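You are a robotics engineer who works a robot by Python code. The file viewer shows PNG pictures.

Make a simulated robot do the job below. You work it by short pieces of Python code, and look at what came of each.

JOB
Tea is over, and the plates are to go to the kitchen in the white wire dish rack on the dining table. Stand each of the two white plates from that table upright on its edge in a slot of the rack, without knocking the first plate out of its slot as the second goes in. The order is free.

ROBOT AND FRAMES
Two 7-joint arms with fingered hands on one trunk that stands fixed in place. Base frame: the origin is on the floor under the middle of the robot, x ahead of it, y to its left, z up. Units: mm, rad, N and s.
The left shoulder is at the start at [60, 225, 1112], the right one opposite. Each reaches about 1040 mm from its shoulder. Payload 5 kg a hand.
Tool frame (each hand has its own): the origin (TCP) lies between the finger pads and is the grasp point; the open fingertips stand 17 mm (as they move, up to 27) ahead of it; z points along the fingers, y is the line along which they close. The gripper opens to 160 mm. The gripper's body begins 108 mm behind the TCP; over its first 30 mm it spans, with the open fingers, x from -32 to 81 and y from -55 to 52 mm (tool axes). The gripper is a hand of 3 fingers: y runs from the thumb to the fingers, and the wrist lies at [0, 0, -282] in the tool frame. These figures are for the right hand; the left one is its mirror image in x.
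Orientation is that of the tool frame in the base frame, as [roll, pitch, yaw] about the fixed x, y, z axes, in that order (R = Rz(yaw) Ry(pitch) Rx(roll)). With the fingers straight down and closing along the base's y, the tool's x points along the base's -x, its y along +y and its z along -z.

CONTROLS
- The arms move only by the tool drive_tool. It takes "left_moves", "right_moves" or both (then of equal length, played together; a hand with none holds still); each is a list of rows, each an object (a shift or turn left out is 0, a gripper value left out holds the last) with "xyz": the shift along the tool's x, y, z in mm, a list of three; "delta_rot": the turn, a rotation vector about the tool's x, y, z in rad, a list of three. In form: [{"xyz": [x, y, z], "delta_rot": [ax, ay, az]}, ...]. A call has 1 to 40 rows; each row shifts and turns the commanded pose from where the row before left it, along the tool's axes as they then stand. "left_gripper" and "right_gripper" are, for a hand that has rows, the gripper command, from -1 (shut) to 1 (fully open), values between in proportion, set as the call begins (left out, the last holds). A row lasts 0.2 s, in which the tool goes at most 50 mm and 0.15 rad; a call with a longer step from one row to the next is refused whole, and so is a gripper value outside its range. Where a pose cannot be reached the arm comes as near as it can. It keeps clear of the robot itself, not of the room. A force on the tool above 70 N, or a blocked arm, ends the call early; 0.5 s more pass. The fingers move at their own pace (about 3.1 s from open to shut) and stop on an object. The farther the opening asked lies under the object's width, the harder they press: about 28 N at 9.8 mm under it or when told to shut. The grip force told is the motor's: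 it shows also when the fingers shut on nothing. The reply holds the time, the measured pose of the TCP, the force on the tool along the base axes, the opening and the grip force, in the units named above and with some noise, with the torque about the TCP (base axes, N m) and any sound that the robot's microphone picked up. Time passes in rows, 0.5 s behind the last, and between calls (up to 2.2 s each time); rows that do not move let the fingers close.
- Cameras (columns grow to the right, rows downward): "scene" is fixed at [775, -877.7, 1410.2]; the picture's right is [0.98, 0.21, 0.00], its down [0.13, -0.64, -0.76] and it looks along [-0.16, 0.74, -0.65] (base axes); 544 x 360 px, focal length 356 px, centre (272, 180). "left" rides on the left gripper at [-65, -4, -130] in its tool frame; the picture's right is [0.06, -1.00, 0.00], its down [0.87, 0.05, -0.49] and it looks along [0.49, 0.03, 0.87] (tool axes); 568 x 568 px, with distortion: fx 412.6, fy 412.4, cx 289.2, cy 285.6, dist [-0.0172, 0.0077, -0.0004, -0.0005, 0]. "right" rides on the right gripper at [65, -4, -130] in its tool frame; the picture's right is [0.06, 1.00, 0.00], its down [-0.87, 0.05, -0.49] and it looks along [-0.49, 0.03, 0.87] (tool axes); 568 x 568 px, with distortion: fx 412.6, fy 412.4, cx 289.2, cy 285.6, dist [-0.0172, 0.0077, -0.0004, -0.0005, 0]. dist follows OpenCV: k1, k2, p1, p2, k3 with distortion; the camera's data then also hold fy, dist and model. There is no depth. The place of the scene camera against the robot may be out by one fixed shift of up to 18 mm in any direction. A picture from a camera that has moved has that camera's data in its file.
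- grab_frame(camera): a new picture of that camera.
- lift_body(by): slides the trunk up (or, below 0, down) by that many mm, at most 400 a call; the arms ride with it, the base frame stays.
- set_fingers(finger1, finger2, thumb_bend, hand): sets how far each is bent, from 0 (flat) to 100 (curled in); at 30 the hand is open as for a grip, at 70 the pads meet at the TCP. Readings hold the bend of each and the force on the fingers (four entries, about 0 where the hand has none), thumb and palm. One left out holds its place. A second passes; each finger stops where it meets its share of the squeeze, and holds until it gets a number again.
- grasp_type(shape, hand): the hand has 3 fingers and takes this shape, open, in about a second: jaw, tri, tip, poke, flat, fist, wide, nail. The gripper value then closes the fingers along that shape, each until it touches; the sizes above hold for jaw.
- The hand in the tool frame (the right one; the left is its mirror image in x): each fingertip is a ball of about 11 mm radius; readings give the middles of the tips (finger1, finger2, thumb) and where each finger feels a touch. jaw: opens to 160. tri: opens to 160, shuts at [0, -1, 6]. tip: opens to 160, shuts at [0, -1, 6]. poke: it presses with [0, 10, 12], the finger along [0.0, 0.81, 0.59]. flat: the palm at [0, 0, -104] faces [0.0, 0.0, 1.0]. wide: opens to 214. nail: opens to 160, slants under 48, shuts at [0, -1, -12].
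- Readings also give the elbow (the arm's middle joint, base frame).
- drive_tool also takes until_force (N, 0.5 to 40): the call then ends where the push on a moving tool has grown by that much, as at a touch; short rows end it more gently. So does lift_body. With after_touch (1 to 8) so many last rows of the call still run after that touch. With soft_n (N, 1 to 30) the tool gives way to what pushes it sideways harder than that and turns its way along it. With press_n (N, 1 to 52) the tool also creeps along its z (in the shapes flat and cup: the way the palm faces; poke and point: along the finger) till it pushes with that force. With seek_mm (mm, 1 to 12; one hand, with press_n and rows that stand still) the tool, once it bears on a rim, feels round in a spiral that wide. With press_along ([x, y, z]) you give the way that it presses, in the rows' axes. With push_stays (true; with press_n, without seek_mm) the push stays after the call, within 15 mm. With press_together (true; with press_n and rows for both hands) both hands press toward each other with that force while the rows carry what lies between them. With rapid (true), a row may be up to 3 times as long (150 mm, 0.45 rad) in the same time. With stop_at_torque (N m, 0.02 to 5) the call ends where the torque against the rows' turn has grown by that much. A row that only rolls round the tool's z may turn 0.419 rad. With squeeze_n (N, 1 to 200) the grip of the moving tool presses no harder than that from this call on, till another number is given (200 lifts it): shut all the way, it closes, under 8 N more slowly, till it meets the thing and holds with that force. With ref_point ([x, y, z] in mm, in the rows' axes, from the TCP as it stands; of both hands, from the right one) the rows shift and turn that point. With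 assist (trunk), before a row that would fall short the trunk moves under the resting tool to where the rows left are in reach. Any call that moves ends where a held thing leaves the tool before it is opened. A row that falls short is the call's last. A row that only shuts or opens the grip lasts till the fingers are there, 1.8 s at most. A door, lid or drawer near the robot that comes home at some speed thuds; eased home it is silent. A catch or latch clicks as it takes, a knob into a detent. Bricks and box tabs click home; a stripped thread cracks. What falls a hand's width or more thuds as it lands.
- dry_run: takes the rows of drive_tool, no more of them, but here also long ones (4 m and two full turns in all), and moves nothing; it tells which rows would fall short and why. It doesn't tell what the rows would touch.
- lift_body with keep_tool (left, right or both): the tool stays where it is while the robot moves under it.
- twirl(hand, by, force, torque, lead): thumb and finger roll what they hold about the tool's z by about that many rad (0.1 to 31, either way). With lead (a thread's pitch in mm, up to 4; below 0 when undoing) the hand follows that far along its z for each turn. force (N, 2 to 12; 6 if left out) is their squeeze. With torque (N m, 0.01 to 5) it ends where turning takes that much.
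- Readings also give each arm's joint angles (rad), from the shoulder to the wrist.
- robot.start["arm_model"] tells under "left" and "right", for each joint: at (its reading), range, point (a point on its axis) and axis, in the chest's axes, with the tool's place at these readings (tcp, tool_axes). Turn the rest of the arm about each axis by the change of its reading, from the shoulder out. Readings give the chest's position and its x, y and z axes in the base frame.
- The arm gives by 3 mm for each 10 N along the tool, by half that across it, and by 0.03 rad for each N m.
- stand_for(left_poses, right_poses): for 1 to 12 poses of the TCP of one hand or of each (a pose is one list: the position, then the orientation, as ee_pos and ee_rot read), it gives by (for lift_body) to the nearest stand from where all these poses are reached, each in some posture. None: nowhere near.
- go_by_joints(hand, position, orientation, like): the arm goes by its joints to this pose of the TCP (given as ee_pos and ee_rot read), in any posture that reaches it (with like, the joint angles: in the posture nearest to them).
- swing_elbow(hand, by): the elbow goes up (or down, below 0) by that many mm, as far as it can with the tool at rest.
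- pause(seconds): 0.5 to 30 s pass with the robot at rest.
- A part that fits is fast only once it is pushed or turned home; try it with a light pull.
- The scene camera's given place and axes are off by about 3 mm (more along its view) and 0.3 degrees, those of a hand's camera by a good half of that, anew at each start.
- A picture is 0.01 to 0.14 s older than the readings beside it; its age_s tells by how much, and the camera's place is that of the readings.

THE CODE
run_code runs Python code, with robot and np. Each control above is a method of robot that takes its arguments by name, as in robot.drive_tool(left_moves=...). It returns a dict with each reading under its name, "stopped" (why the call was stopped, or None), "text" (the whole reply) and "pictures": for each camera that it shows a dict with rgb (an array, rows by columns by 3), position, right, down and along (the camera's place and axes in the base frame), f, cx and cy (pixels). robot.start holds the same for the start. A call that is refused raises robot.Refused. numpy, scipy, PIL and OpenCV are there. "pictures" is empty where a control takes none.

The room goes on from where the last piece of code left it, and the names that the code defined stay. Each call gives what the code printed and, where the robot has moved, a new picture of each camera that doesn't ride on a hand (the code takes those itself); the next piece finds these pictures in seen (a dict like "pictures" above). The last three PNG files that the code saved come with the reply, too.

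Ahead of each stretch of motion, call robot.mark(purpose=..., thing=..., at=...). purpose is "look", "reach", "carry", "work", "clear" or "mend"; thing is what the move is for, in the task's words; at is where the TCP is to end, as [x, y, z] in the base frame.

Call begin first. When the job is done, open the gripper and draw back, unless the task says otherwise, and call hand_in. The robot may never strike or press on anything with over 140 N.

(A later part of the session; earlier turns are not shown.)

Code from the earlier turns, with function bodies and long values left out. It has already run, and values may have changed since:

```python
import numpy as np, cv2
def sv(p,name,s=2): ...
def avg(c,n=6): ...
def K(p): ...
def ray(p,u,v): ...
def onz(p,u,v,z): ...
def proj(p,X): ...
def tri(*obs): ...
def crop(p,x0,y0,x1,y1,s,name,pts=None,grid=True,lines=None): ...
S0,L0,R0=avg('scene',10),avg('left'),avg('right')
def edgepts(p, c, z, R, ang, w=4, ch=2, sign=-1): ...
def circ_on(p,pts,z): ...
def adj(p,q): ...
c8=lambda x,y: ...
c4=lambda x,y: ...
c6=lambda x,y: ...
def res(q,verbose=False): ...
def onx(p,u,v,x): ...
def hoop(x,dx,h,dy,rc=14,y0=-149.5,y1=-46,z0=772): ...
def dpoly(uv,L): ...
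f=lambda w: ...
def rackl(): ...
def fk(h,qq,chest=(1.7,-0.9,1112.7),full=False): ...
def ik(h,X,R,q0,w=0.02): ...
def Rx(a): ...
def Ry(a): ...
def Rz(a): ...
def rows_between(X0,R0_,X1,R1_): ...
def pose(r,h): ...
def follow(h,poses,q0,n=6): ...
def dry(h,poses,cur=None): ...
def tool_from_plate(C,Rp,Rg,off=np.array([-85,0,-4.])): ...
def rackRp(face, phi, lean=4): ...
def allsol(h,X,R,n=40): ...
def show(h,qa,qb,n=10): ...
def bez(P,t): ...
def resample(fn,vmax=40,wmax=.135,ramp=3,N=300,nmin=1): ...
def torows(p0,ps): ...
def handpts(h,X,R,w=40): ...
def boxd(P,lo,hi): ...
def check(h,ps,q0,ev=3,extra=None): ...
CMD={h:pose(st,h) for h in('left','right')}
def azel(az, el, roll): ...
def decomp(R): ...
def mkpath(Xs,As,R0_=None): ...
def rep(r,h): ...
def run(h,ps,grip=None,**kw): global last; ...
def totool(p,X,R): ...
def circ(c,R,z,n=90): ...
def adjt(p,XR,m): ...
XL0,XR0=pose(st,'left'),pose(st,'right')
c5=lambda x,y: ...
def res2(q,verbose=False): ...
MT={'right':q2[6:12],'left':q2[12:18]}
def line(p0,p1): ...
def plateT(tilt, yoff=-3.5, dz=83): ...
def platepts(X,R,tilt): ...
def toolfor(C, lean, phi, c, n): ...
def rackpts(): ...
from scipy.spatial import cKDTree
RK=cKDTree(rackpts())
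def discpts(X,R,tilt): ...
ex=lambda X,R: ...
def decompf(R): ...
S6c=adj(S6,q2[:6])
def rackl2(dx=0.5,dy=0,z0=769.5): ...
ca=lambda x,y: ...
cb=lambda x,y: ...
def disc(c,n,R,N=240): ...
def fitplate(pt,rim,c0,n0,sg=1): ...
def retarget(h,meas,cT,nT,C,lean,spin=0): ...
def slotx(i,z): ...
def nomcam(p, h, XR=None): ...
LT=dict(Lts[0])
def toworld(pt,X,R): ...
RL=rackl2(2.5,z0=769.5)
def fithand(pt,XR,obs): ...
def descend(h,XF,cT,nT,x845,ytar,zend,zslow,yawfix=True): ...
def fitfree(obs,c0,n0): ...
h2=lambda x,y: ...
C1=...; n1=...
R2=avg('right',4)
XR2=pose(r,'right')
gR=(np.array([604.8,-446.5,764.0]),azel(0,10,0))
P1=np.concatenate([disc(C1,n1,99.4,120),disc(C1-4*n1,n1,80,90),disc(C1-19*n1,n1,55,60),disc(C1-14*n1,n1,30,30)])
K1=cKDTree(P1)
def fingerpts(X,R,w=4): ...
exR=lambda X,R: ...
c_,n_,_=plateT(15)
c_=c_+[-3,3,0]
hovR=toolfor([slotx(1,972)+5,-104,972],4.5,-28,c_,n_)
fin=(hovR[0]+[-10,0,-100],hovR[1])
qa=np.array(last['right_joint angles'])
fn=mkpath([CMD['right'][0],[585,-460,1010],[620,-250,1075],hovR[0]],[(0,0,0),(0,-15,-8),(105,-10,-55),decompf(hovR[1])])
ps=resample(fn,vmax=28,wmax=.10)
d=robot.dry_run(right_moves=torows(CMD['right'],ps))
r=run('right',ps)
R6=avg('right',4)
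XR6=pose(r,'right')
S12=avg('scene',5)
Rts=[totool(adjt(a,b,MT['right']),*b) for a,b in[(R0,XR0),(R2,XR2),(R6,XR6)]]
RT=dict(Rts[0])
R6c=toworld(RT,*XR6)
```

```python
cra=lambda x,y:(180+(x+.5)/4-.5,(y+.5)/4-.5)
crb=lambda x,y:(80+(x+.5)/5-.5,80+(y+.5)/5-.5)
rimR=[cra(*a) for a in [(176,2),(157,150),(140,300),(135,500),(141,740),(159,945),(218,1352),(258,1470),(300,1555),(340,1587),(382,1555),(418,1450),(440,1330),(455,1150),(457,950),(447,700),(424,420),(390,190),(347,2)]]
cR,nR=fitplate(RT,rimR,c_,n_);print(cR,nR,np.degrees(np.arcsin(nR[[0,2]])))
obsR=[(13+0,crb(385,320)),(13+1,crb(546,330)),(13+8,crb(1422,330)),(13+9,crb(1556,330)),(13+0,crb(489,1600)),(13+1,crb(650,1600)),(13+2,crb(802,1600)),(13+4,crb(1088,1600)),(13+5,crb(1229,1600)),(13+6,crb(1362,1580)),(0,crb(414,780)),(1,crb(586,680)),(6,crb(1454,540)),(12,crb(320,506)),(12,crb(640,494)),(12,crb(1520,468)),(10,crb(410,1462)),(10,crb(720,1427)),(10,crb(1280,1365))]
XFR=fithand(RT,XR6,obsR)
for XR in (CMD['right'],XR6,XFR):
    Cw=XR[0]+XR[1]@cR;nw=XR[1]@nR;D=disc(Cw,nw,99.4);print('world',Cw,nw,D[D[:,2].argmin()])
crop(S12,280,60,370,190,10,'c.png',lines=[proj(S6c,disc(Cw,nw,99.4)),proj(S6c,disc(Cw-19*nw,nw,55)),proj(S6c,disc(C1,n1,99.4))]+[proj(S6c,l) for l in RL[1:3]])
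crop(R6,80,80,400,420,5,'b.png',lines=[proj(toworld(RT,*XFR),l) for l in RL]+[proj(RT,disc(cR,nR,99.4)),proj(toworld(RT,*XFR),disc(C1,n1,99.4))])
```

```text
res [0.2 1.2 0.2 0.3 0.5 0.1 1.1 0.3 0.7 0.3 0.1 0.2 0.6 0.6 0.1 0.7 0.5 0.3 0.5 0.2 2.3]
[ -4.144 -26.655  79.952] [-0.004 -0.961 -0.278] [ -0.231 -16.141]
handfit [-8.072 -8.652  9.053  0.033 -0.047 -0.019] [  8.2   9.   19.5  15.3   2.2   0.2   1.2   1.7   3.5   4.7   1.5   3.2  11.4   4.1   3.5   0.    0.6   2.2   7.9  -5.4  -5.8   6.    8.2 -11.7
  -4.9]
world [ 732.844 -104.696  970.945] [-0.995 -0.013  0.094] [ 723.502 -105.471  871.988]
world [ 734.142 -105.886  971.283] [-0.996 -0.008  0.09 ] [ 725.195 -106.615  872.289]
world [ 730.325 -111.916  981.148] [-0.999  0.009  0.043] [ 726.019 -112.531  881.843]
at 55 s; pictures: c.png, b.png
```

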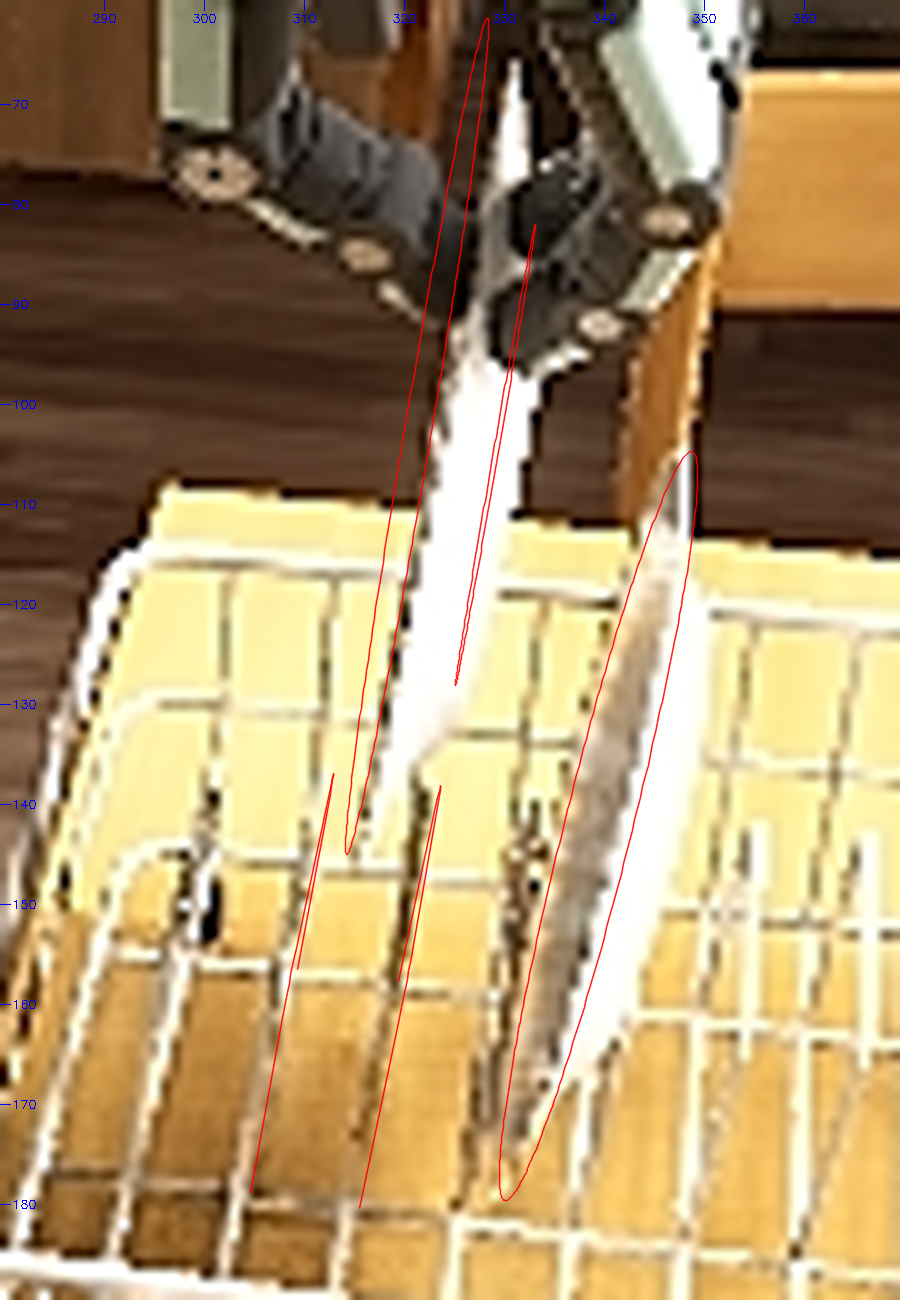

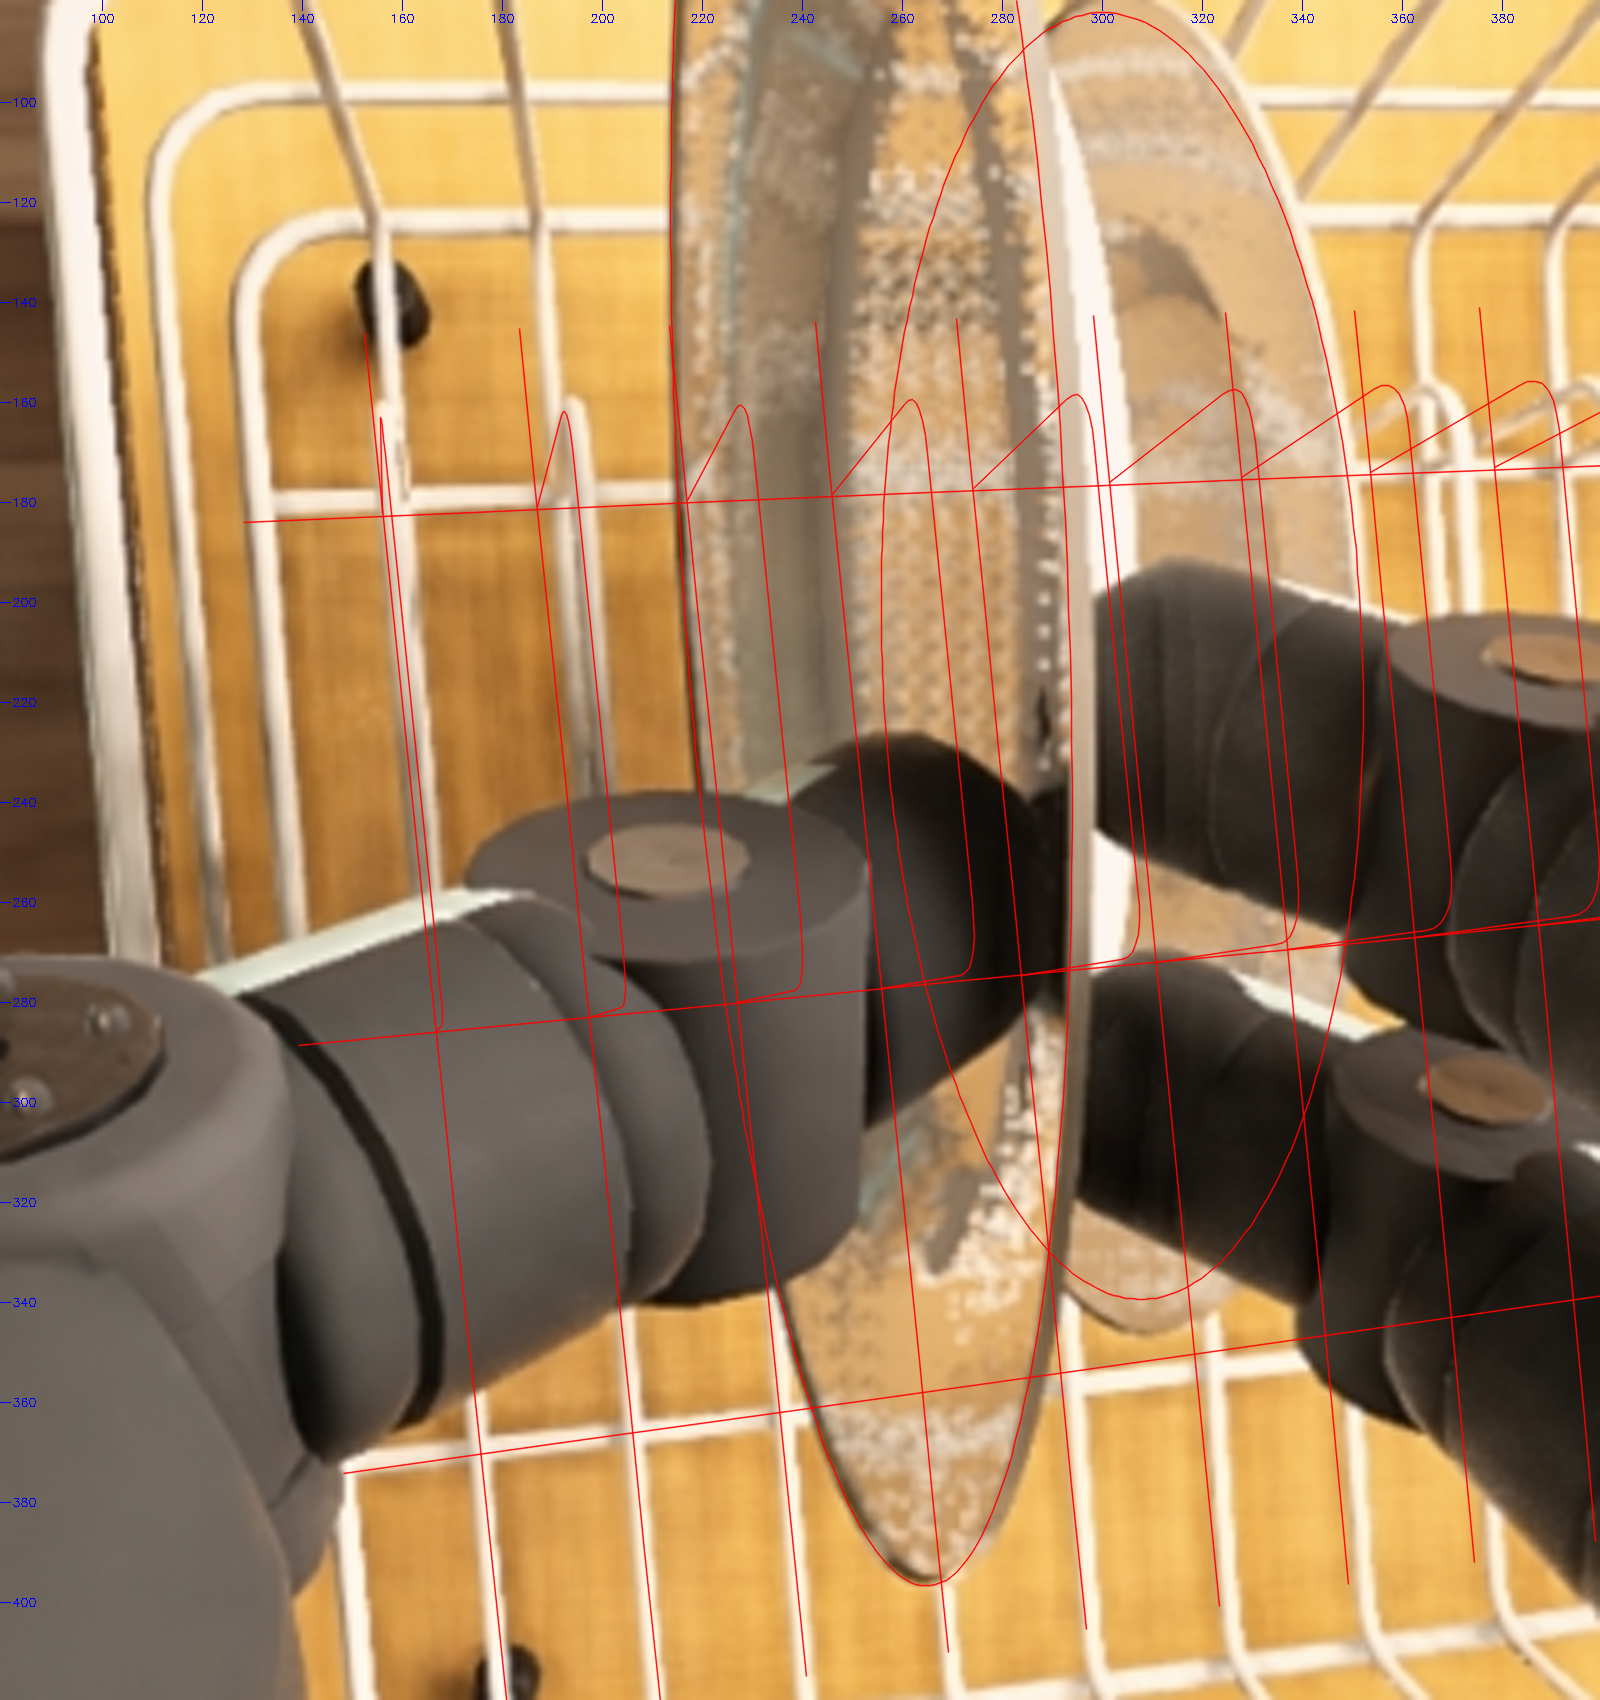

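```python
obsR[2]=(13+7,obsR[2][1]);obsR[3]=(13+8,obsR[3][1])
XFR=fithand(RT,XR6,obsR)
Cw=XFR[0]+XFR[1]@cR;nw=XFR[1]@nR;D=disc(Cw,nw,99.4);print('world',Cw,nw,D[D[:,2].argmin()],'plane at 845:',Cw[0]+(845-Cw[2])*nw[2]/-nw[0])
crop(S12,280,60,370,190,10,'c.png',lines=[proj(S6c,disc(Cw,nw,99.4)),proj(S6c,disc(Cw-19*nw,nw,55)),proj(S6c,disc(C1,n1,99.4))]+[proj(S6c,l) for l in RL[1:3]])
```

```text
handfit [ 3.828  1.357 -0.524  0.001  0.004  0.002] [ 0.5  0.1  1.8  2.2  1.7  0.5  1.1  0.1  0.5  0.   1.1  2.7  2.2  0.8  0.3  0.7  0.2  0.6  0.6  2.6  0.9 -0.3  0.1  1.   0.5]
world [ 737.584 -104.507  970.824] [-0.995 -0.01   0.094] [ 728.225 -105.258  871.868] plane at 845: 725.6737461162354
at 55 s; pictures: c.png
```

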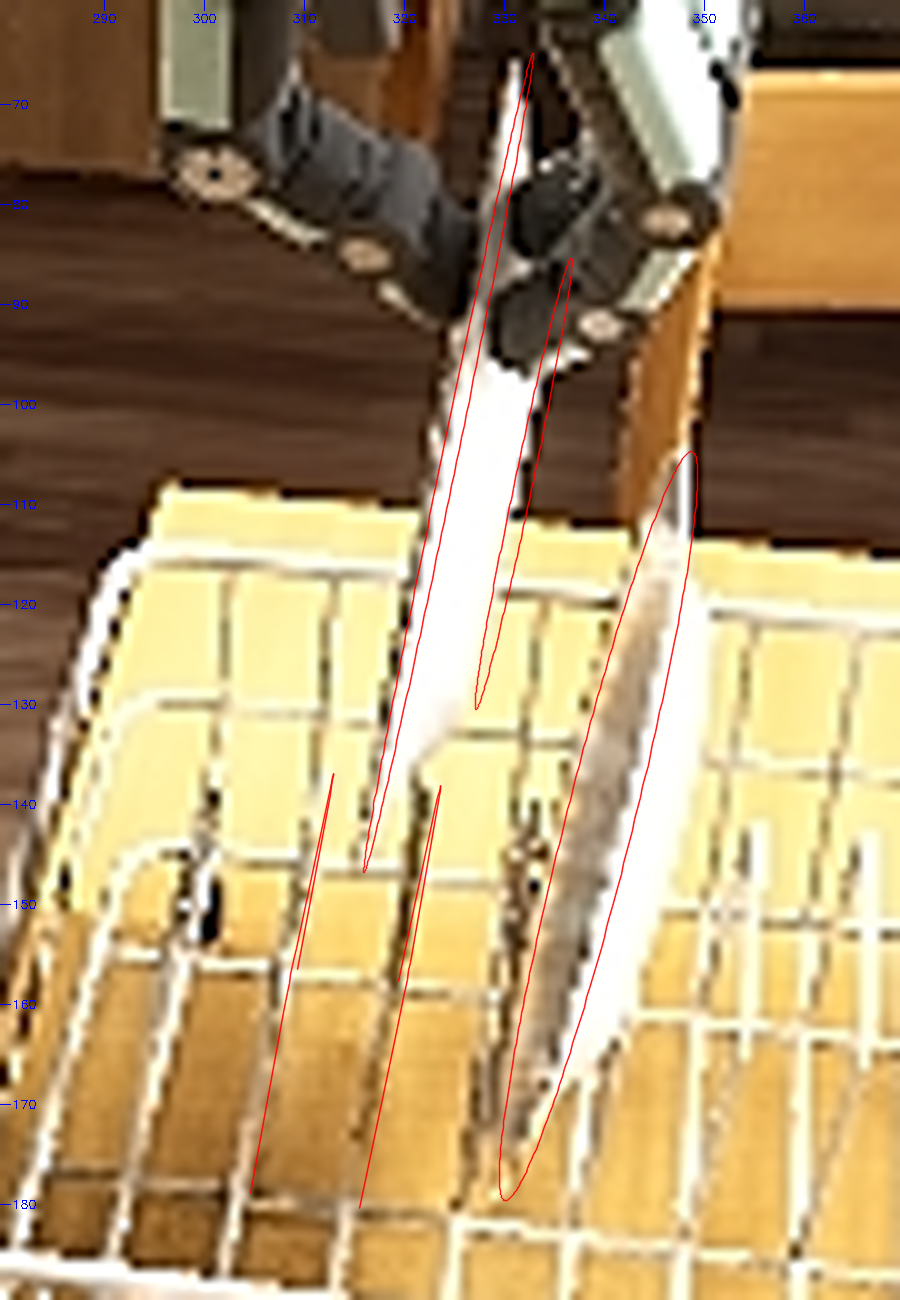

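```python
ps=descend('right',XFR,cR,nR,721,-104.5,865,882)
print(ps[-1][0],K1.query(fingerpts(*ps[-4],w=32))[0].min()-13)
d=robot.dry_run(right_moves=torows(CMD['right'],ps));print(d['text'])
assert 'every row is in reach' in d['text']
robot.mark(purpose='carry',thing='right white plate',at=[float(v) for v in ps[-5][0]])
r=run('right',ps,until_force=3)
R7=avg('right',3);XR7=pose(r,'right');S13=avg('scene',5)
print('centre',XR7[0]+XR7[1]@cR)
sv(R7,'a.png',2);crop(S13,280,80,370,200,10,'c.png')
```

```text
yaw -0.5987690763429189 off -4.674396482379279 n end [-0.996 -0.     0.094] 29
[ 728.875 -140.639  941.538] 19.388487451747082
every row is in reach
right fingertips at the last pose, as now bent (base frame): [[740.0, -127.0, 945.0], [738.0, -153.0, 931.0], [720.0, -138.0, 936.0]]
stopped stopped in row 26 (right hand): the force on the tool changed by as much as was asked; the commanded pose now lies on the row's line, as far along as the tool got t 61.0
  ee_pos [732.1, -141.4, 949.8]
  contact_force [0.0, 0.7, -2.0]
  wrist_torque [-0.05, -0.01, 0.0]
  width 2.5
  finger_force 28.1
  finger forces [11.4, 11.7, 0.0, 0.0, 23.2, 0.1]
  fingertips [[14.7, 7.7, 5.0], [-15.0, 8.0, 4.6], [-0.2, -11.4, 4.0]]
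  joint angles [-0.237, 0.801, -0.426, 1.426, 0.333, 0.99, -0.62]
  elbow [366.4, -258.7, 1371.7]
  azel (66, 60, -108) cmd err [ 3.2 -0.8  8.3] [ 0.003 -0.002 -0.001] chest [0.3, -0.8, 1113.6]
  right_touch [[14.9, 0.1, 4.9], [-14.7, 0.6, 4.3], [0.1, -3.8, 3.6]]
centre [ 721.633 -105.219  874.292]
at 61 s; pictures: scene, a.png, c.png
```

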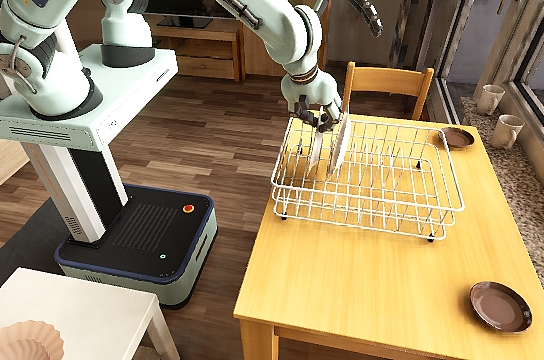

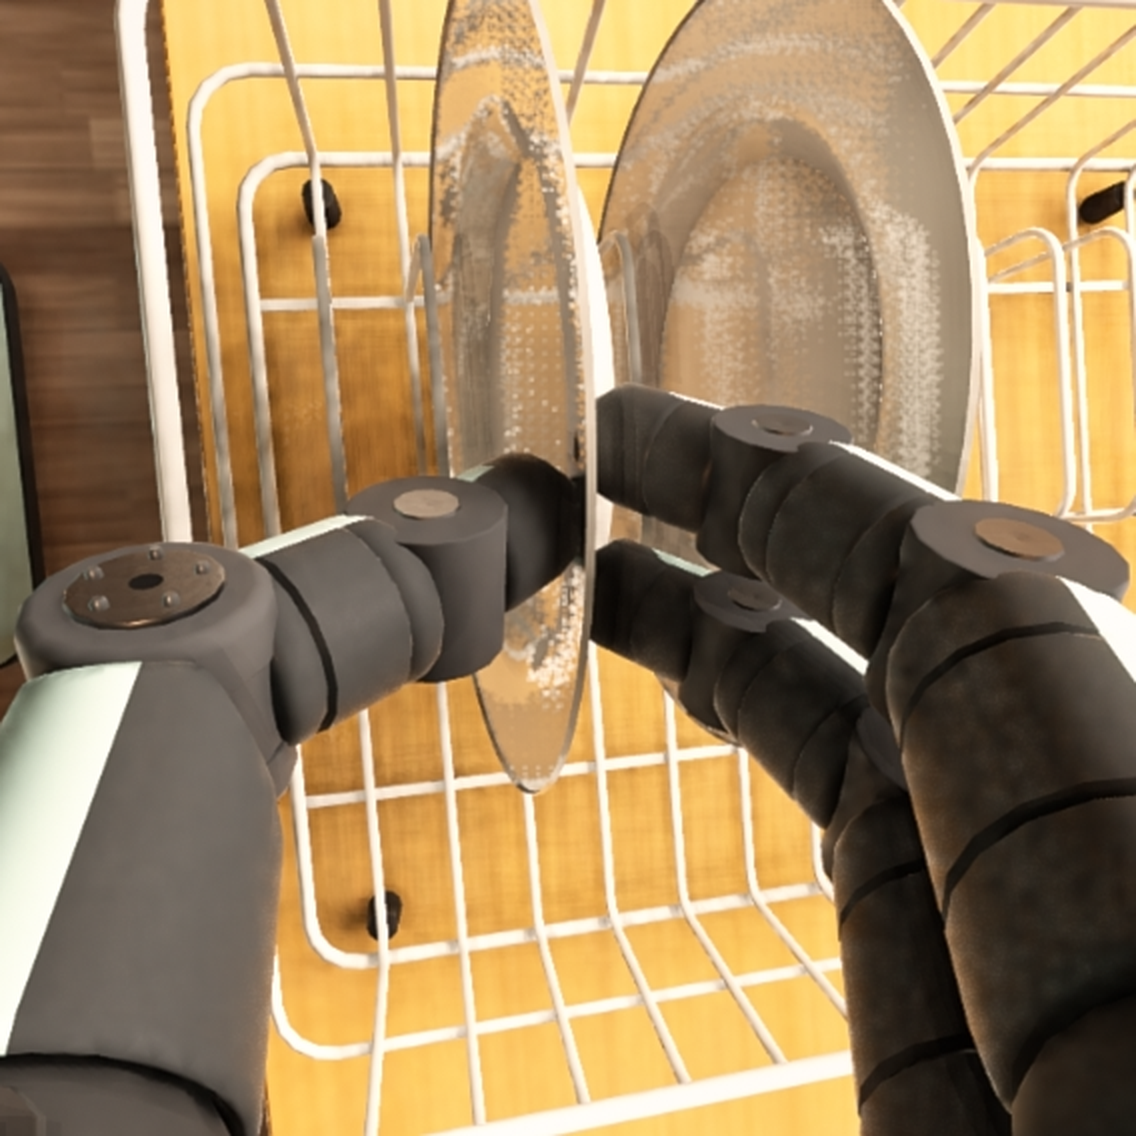

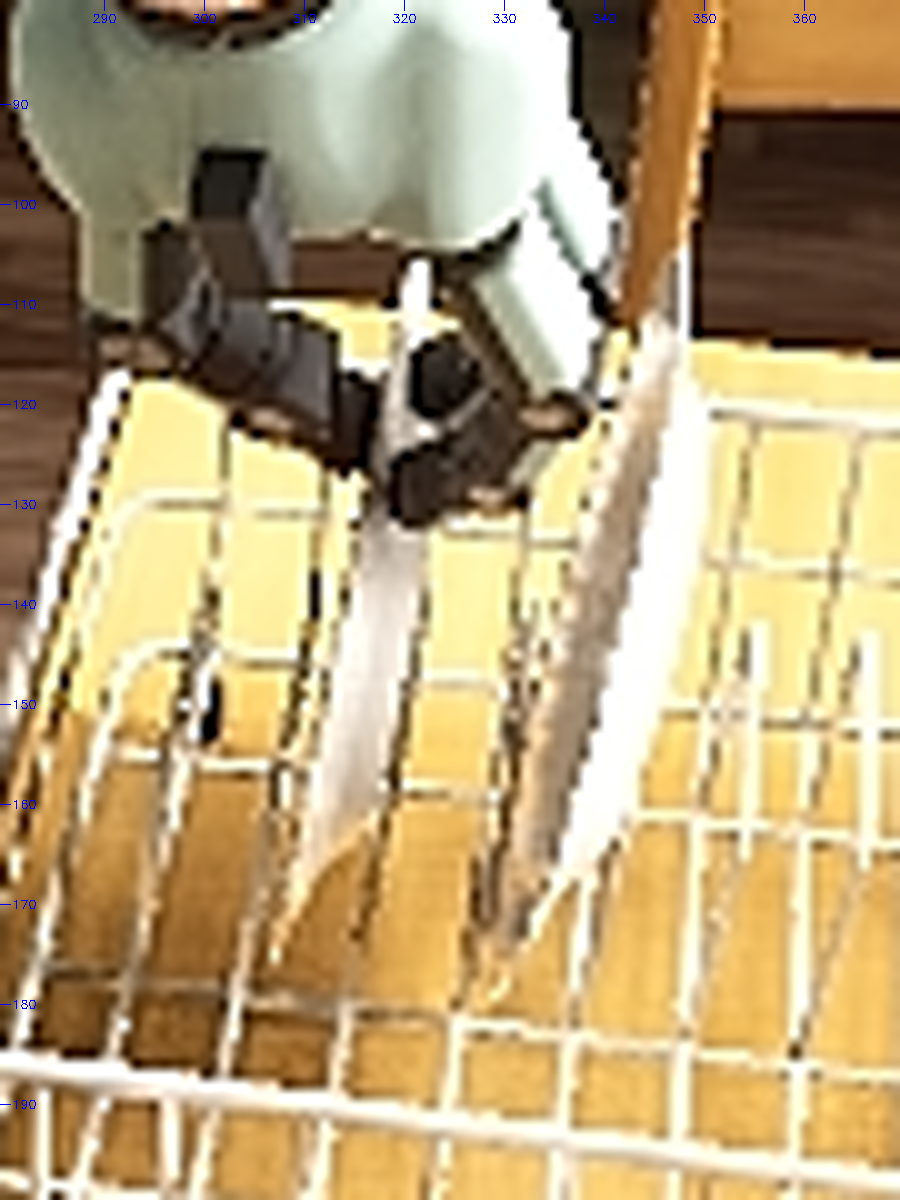

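```python
X0,R0c=CMD['right']
r=run('right',[(X0+[0,0,-1.2],R0c)]*3);print(r.get('right_mean force'))
if r['right_mean force'][2]>-1.6:
    robot.mark(purpose='clear',thing='right white plate',at=[float(v) for v in CMD['right'][0]])
    r=run('right',[CMD['right']]*3,grip=-0.58)
R8=avg('right',3);XR8=pose(r,'right');S14=avg('scene',5)
sv(R8,'a.png',2);crop(S14,280,80,370,200,10,'c.png')
```

```text
stopped None t 61.6
  ee_pos [730.6, -143.1, 950.5]
  contact_force [0.0, -0.4, -0.7]
  wrist_torque [-0.12, -0.04, 0.0]
  width 2.5
  finger_force 28.0
  finger forces [11.6, 11.9, 0.0, 0.1, 23.3, 0.1]
  fingertips [[14.7, 7.7, 5.0], [-15.0, 8.0, 4.6], [-0.2, -11.4, 4.0]]
  joint angles [-0.236, 0.798, -0.424, 1.429, 0.335, 0.988, -0.62]
  elbow [364.9, -257.6, 1371.9]
  azel (66, 60, -108) cmd err [-1.5 -1.7  1.9] [0. 0. 0.] chest [0.3, -0.8, 1113.7]
  right_touch [[15.0, -0.3, 4.9], [-15.6, 1.9, 5.1], [0.1, -2.5, 4.5]]
[0.57, -0.63, -0.23]
stopped None t 63.4
  ee_pos [730.6, -142.6, 949.4]
  contact_force [-0.5, -0.1, 0.3]
  wrist_torque [-0.03, 0.03, -0.01]
  width 33.9
  finger_force 0.1
  finger forces [0.1, 0.0, 0.1, 0.1, 0.1, 0.1]
  fingertips [[15.9, 27.4, 5.5], [-14.9, 27.1, 6.0], [-0.1, -28.9, 4.6]]
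  joint angles [-0.236, 0.799, -0.424, 1.429, 0.335, 0.986, -0.621]
  elbow [367.3, -258.7, 1373.4]
  azel (66, 60, -108) cmd err [-1.5 -1.2  0.8] [0. 0. 0.] chest [0.3, -0.8, 1113.6]
at 63 s; pictures: scene, a.png, c.png
```

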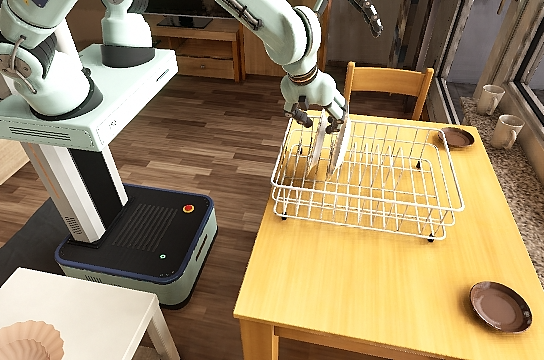

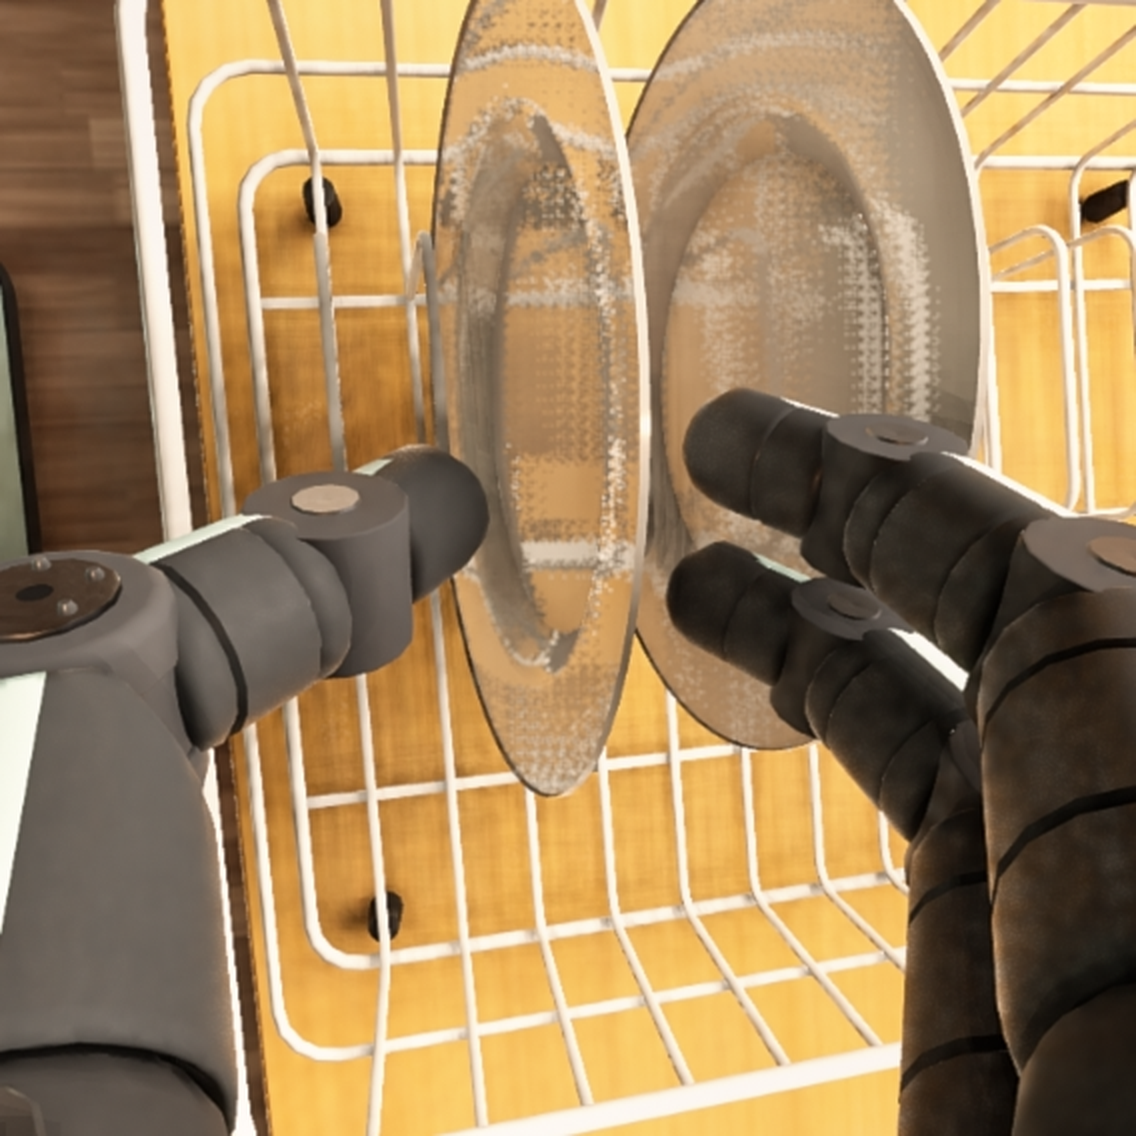

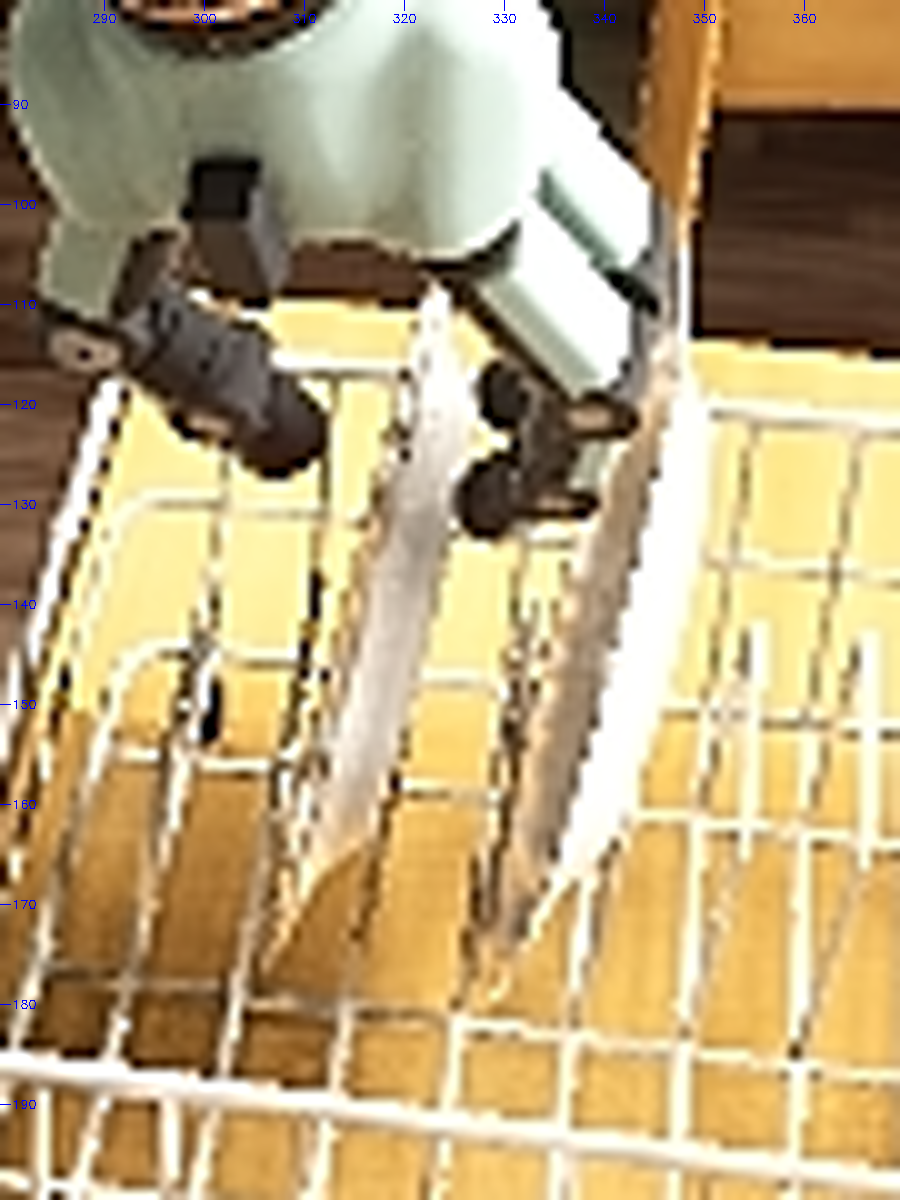

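```python
X0,R0c=CMD['right']
X1=X0+[8,-36,68];X2=np.array([690,-280,1085.])
robot.mark(purpose='clear',thing='right white plate',at=[float(v) for v in X2])
r=run('right',resample(line((X0,R0c),(X1,R0c)),vmax=22,ramp=2))
if not r['stopped']:
    ps=resample(lambda t:(bez([X1,X1+[0,-25,40],X2],t),R0c),vmax=20,ramp=2)
    r=run('right',ps+[ps[-1]]*3,grip=1.0)
S15=avg('scene',6);R9=avg('right',3);L12=avg('left',3);XR9=pose(r,'right');XL12=pose(r,'left')
sv(S15,'a.png',3);sv(R9,'b.png',2);sv(L12,'c.png',2)
```

```text
stopped None t 65.0
  ee_pos [737.1, -178.4, 1017.4]
  contact_force [0.1, 1.1, 0.0]
  wrist_torque [-0.04, -0.02, -0.01]
  width 33.8
  finger_force 0.1
  finger forces [0.1, 0.1, 0.1, 0.1, 0.0, 0.1]
  fingertips [[15.9, 27.4, 5.5], [-14.9, 27.1, 6.0], [-0.1, -28.9, 4.6]]
  joint angles [-0.225, 0.735, -0.454, 1.321, 0.209, 1.182, -0.616]
  elbow [350.5, -273.0, 1387.1]
  azel (66, 60, -108) cmd err [-3.  -1.   0.8] [0. 0. 0.] chest [0.2, -0.8, 1113.6]
stopped None t 67.5
  ee_pos [688.6, -279.6, 1087.4]
  contact_force [-0.4, -0.4, -0.1]
  wrist_torque [0.0, 0.02, -0.01]
  width 159.8
  finger_force 0.1
  finger forces [0.0, 0.0, 0.0, 0.0, 0.1, 0.0]
  fingertips [[15.2, 90.0, 5.9], [-14.8, 90.4, 5.9], [0.4, -92.4, 5.2]]
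  joint angles [-0.134, 0.55, -0.476, 1.349, 0.066, 1.375, -0.747]
  elbow [300.2, -323.6, 1424.1]
  azel (66, 60, -108) cmd err [-1.4  0.4  2.4] [0. 0. 0.] chest [0.1, -0.8, 1113.6]
at 68 s; pictures: scene, a.png, b.png, c.png
```

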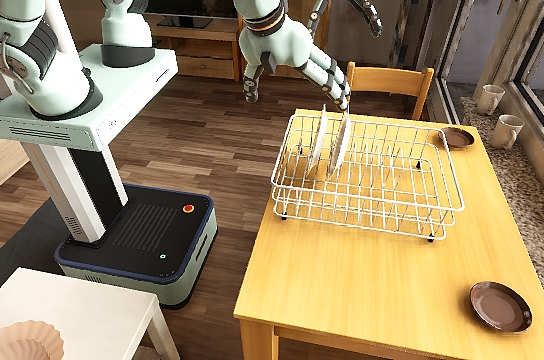

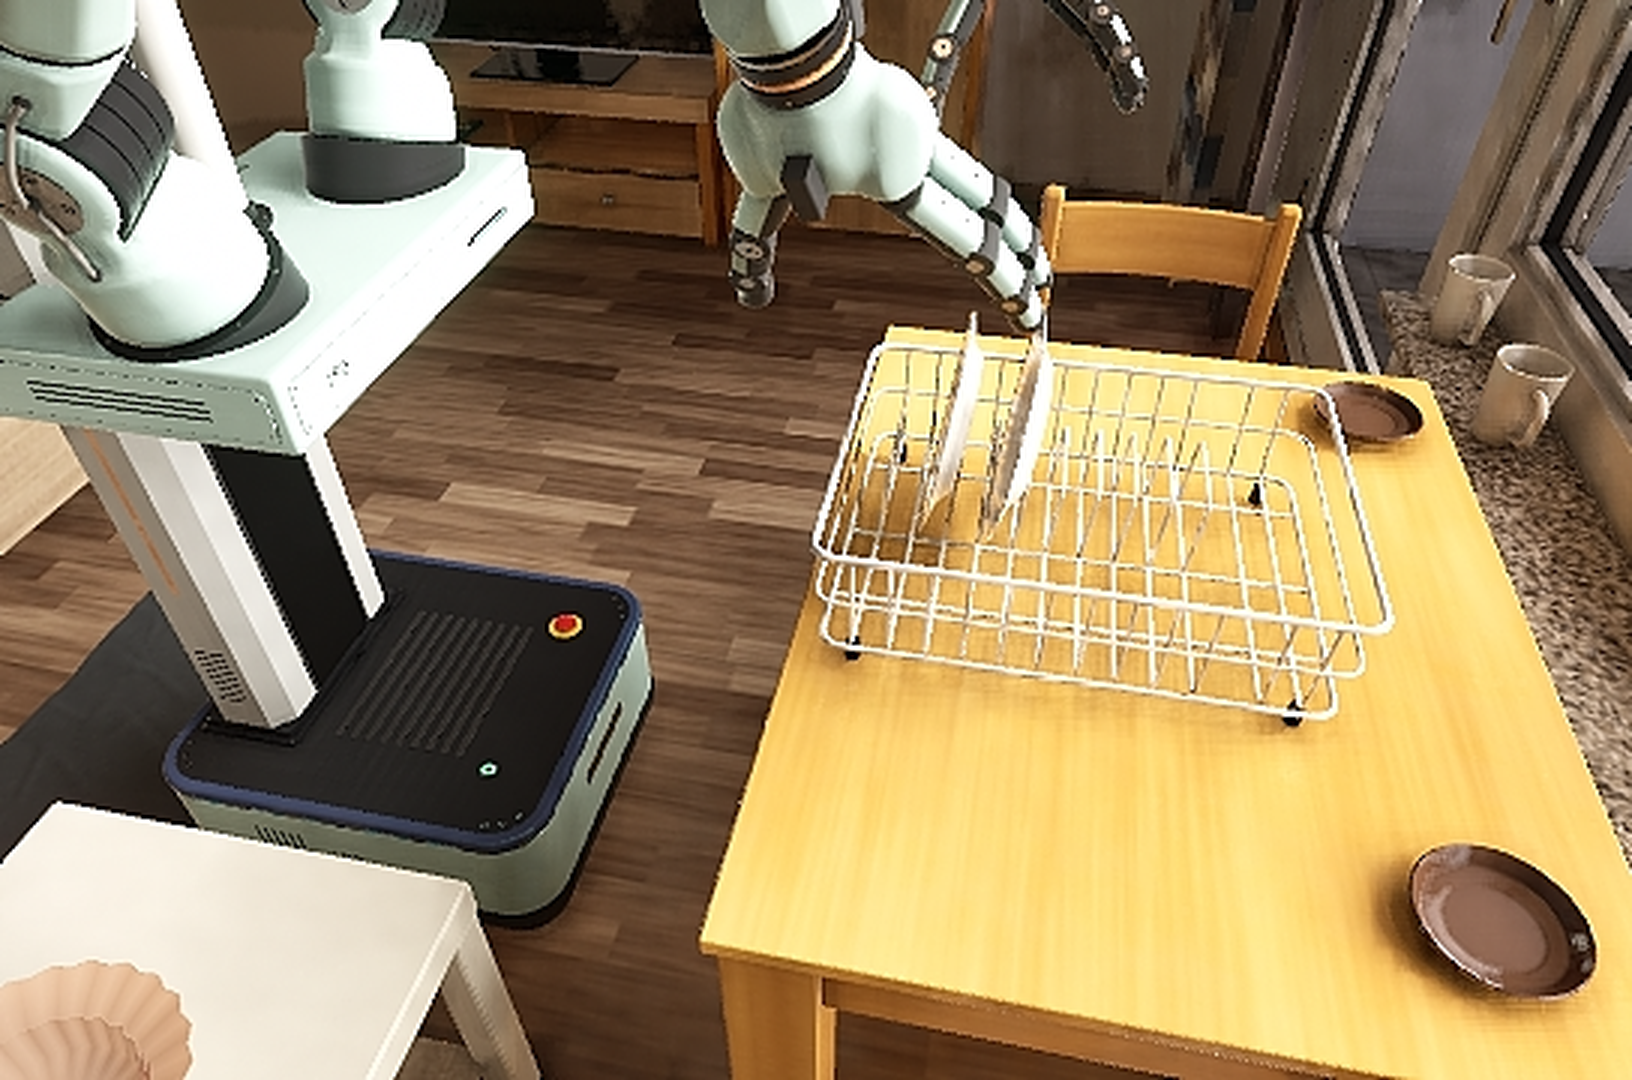

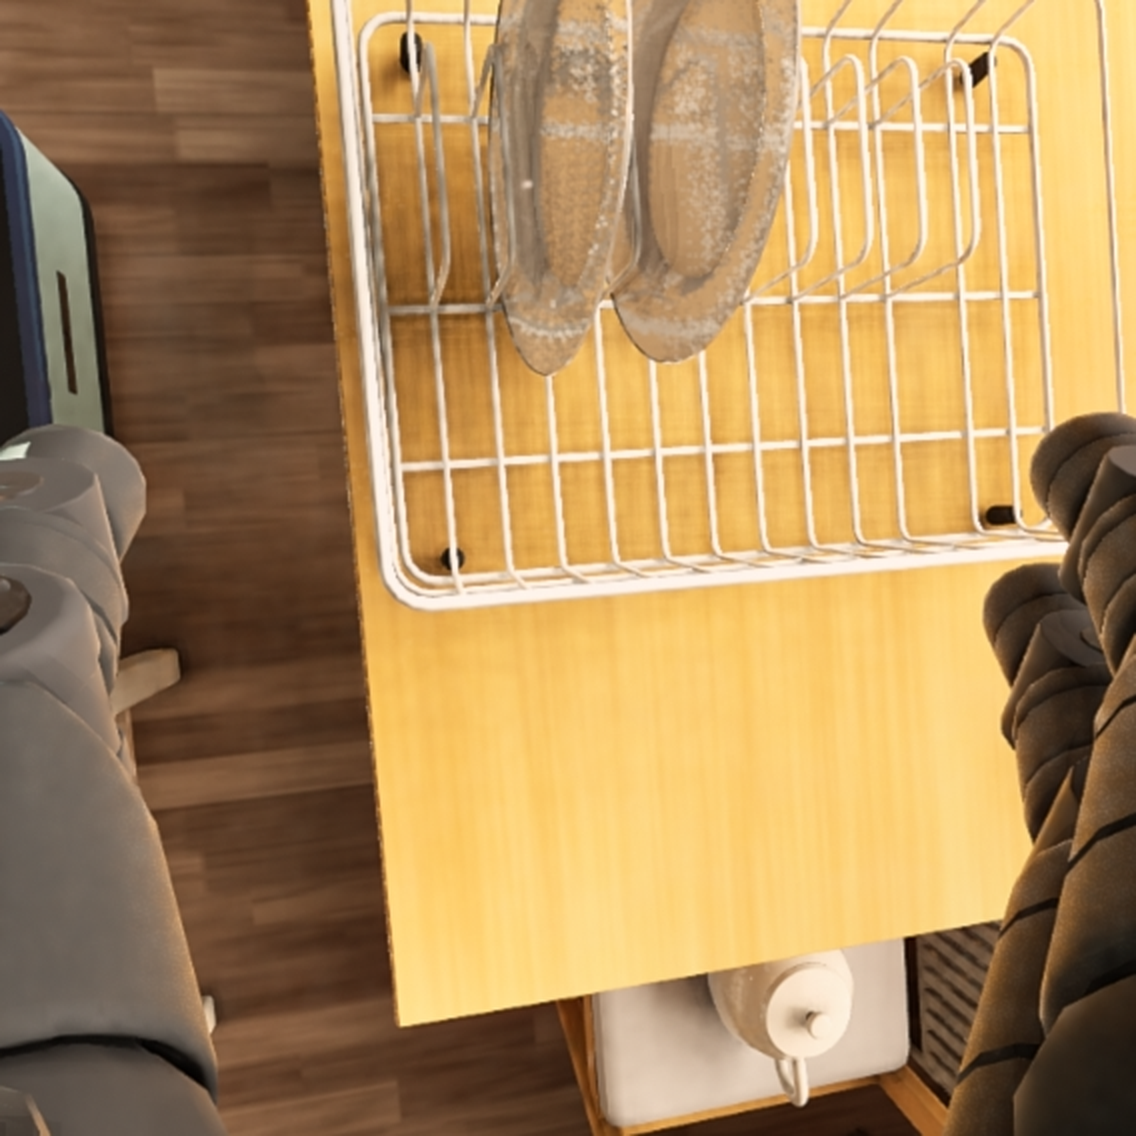

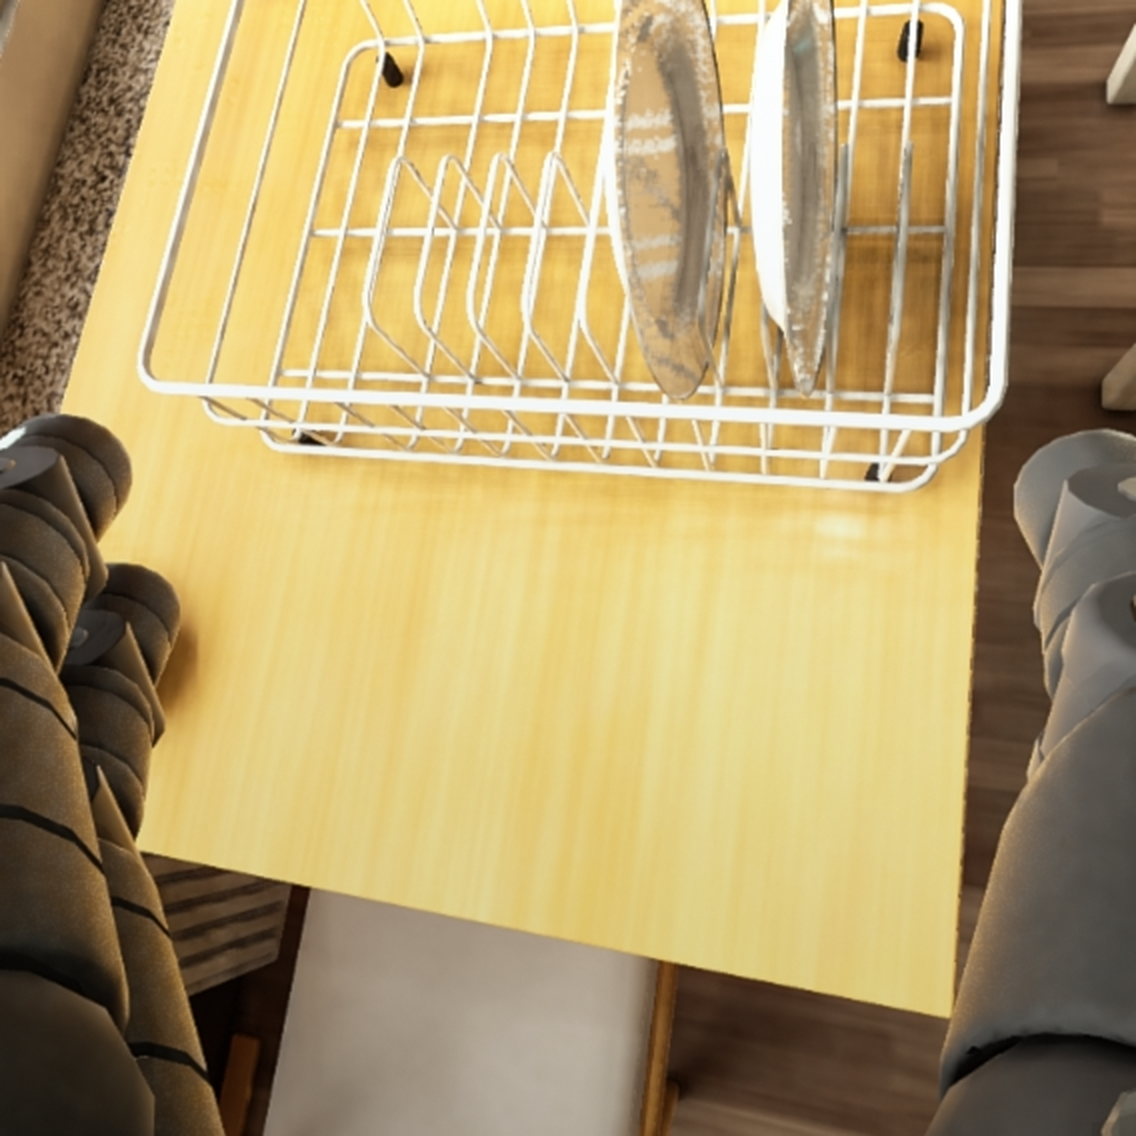

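```python
R8c=toworld(RT,*XR8)
C2,n2=fitfree([(R8c,[h2(*a) for a in [(470,2),(445,110),(433,220),(452,580),(478,690),(515,770),(552,796),(590,765),(622,660),(638,540),(640,380),(628,200),(604,70),(580,2)]])],[724,-106,872],[-1,0,.13])
print(C2,np.degrees(np.arcsin(n2[1:])))
R9c=toworld(RT,*XR9);L12c=toworld(LT,*XL12)
crop(R9,160,0,520,320,4,'a.png',lines=[proj(R9c,disc(C1,n1,99.4)),proj(R9c,disc(C2,n2,99.4))])
crop(S15,262,100,475,250,7,'b.png',lines=[proj(S6c,disc(C1,n1,99.4)),proj(S6c,disc(C2,n2,99.4))])
```

```text
[0.1 0.2 0.3 0.4 0.1 0.5 0.  0.6 0.2 0.  0.8 0.1 0.6 0.1]
[ 724.332 -107.53   874.34 ] [0.257 7.813]
at 68 s; pictures: a.png, b.png
```

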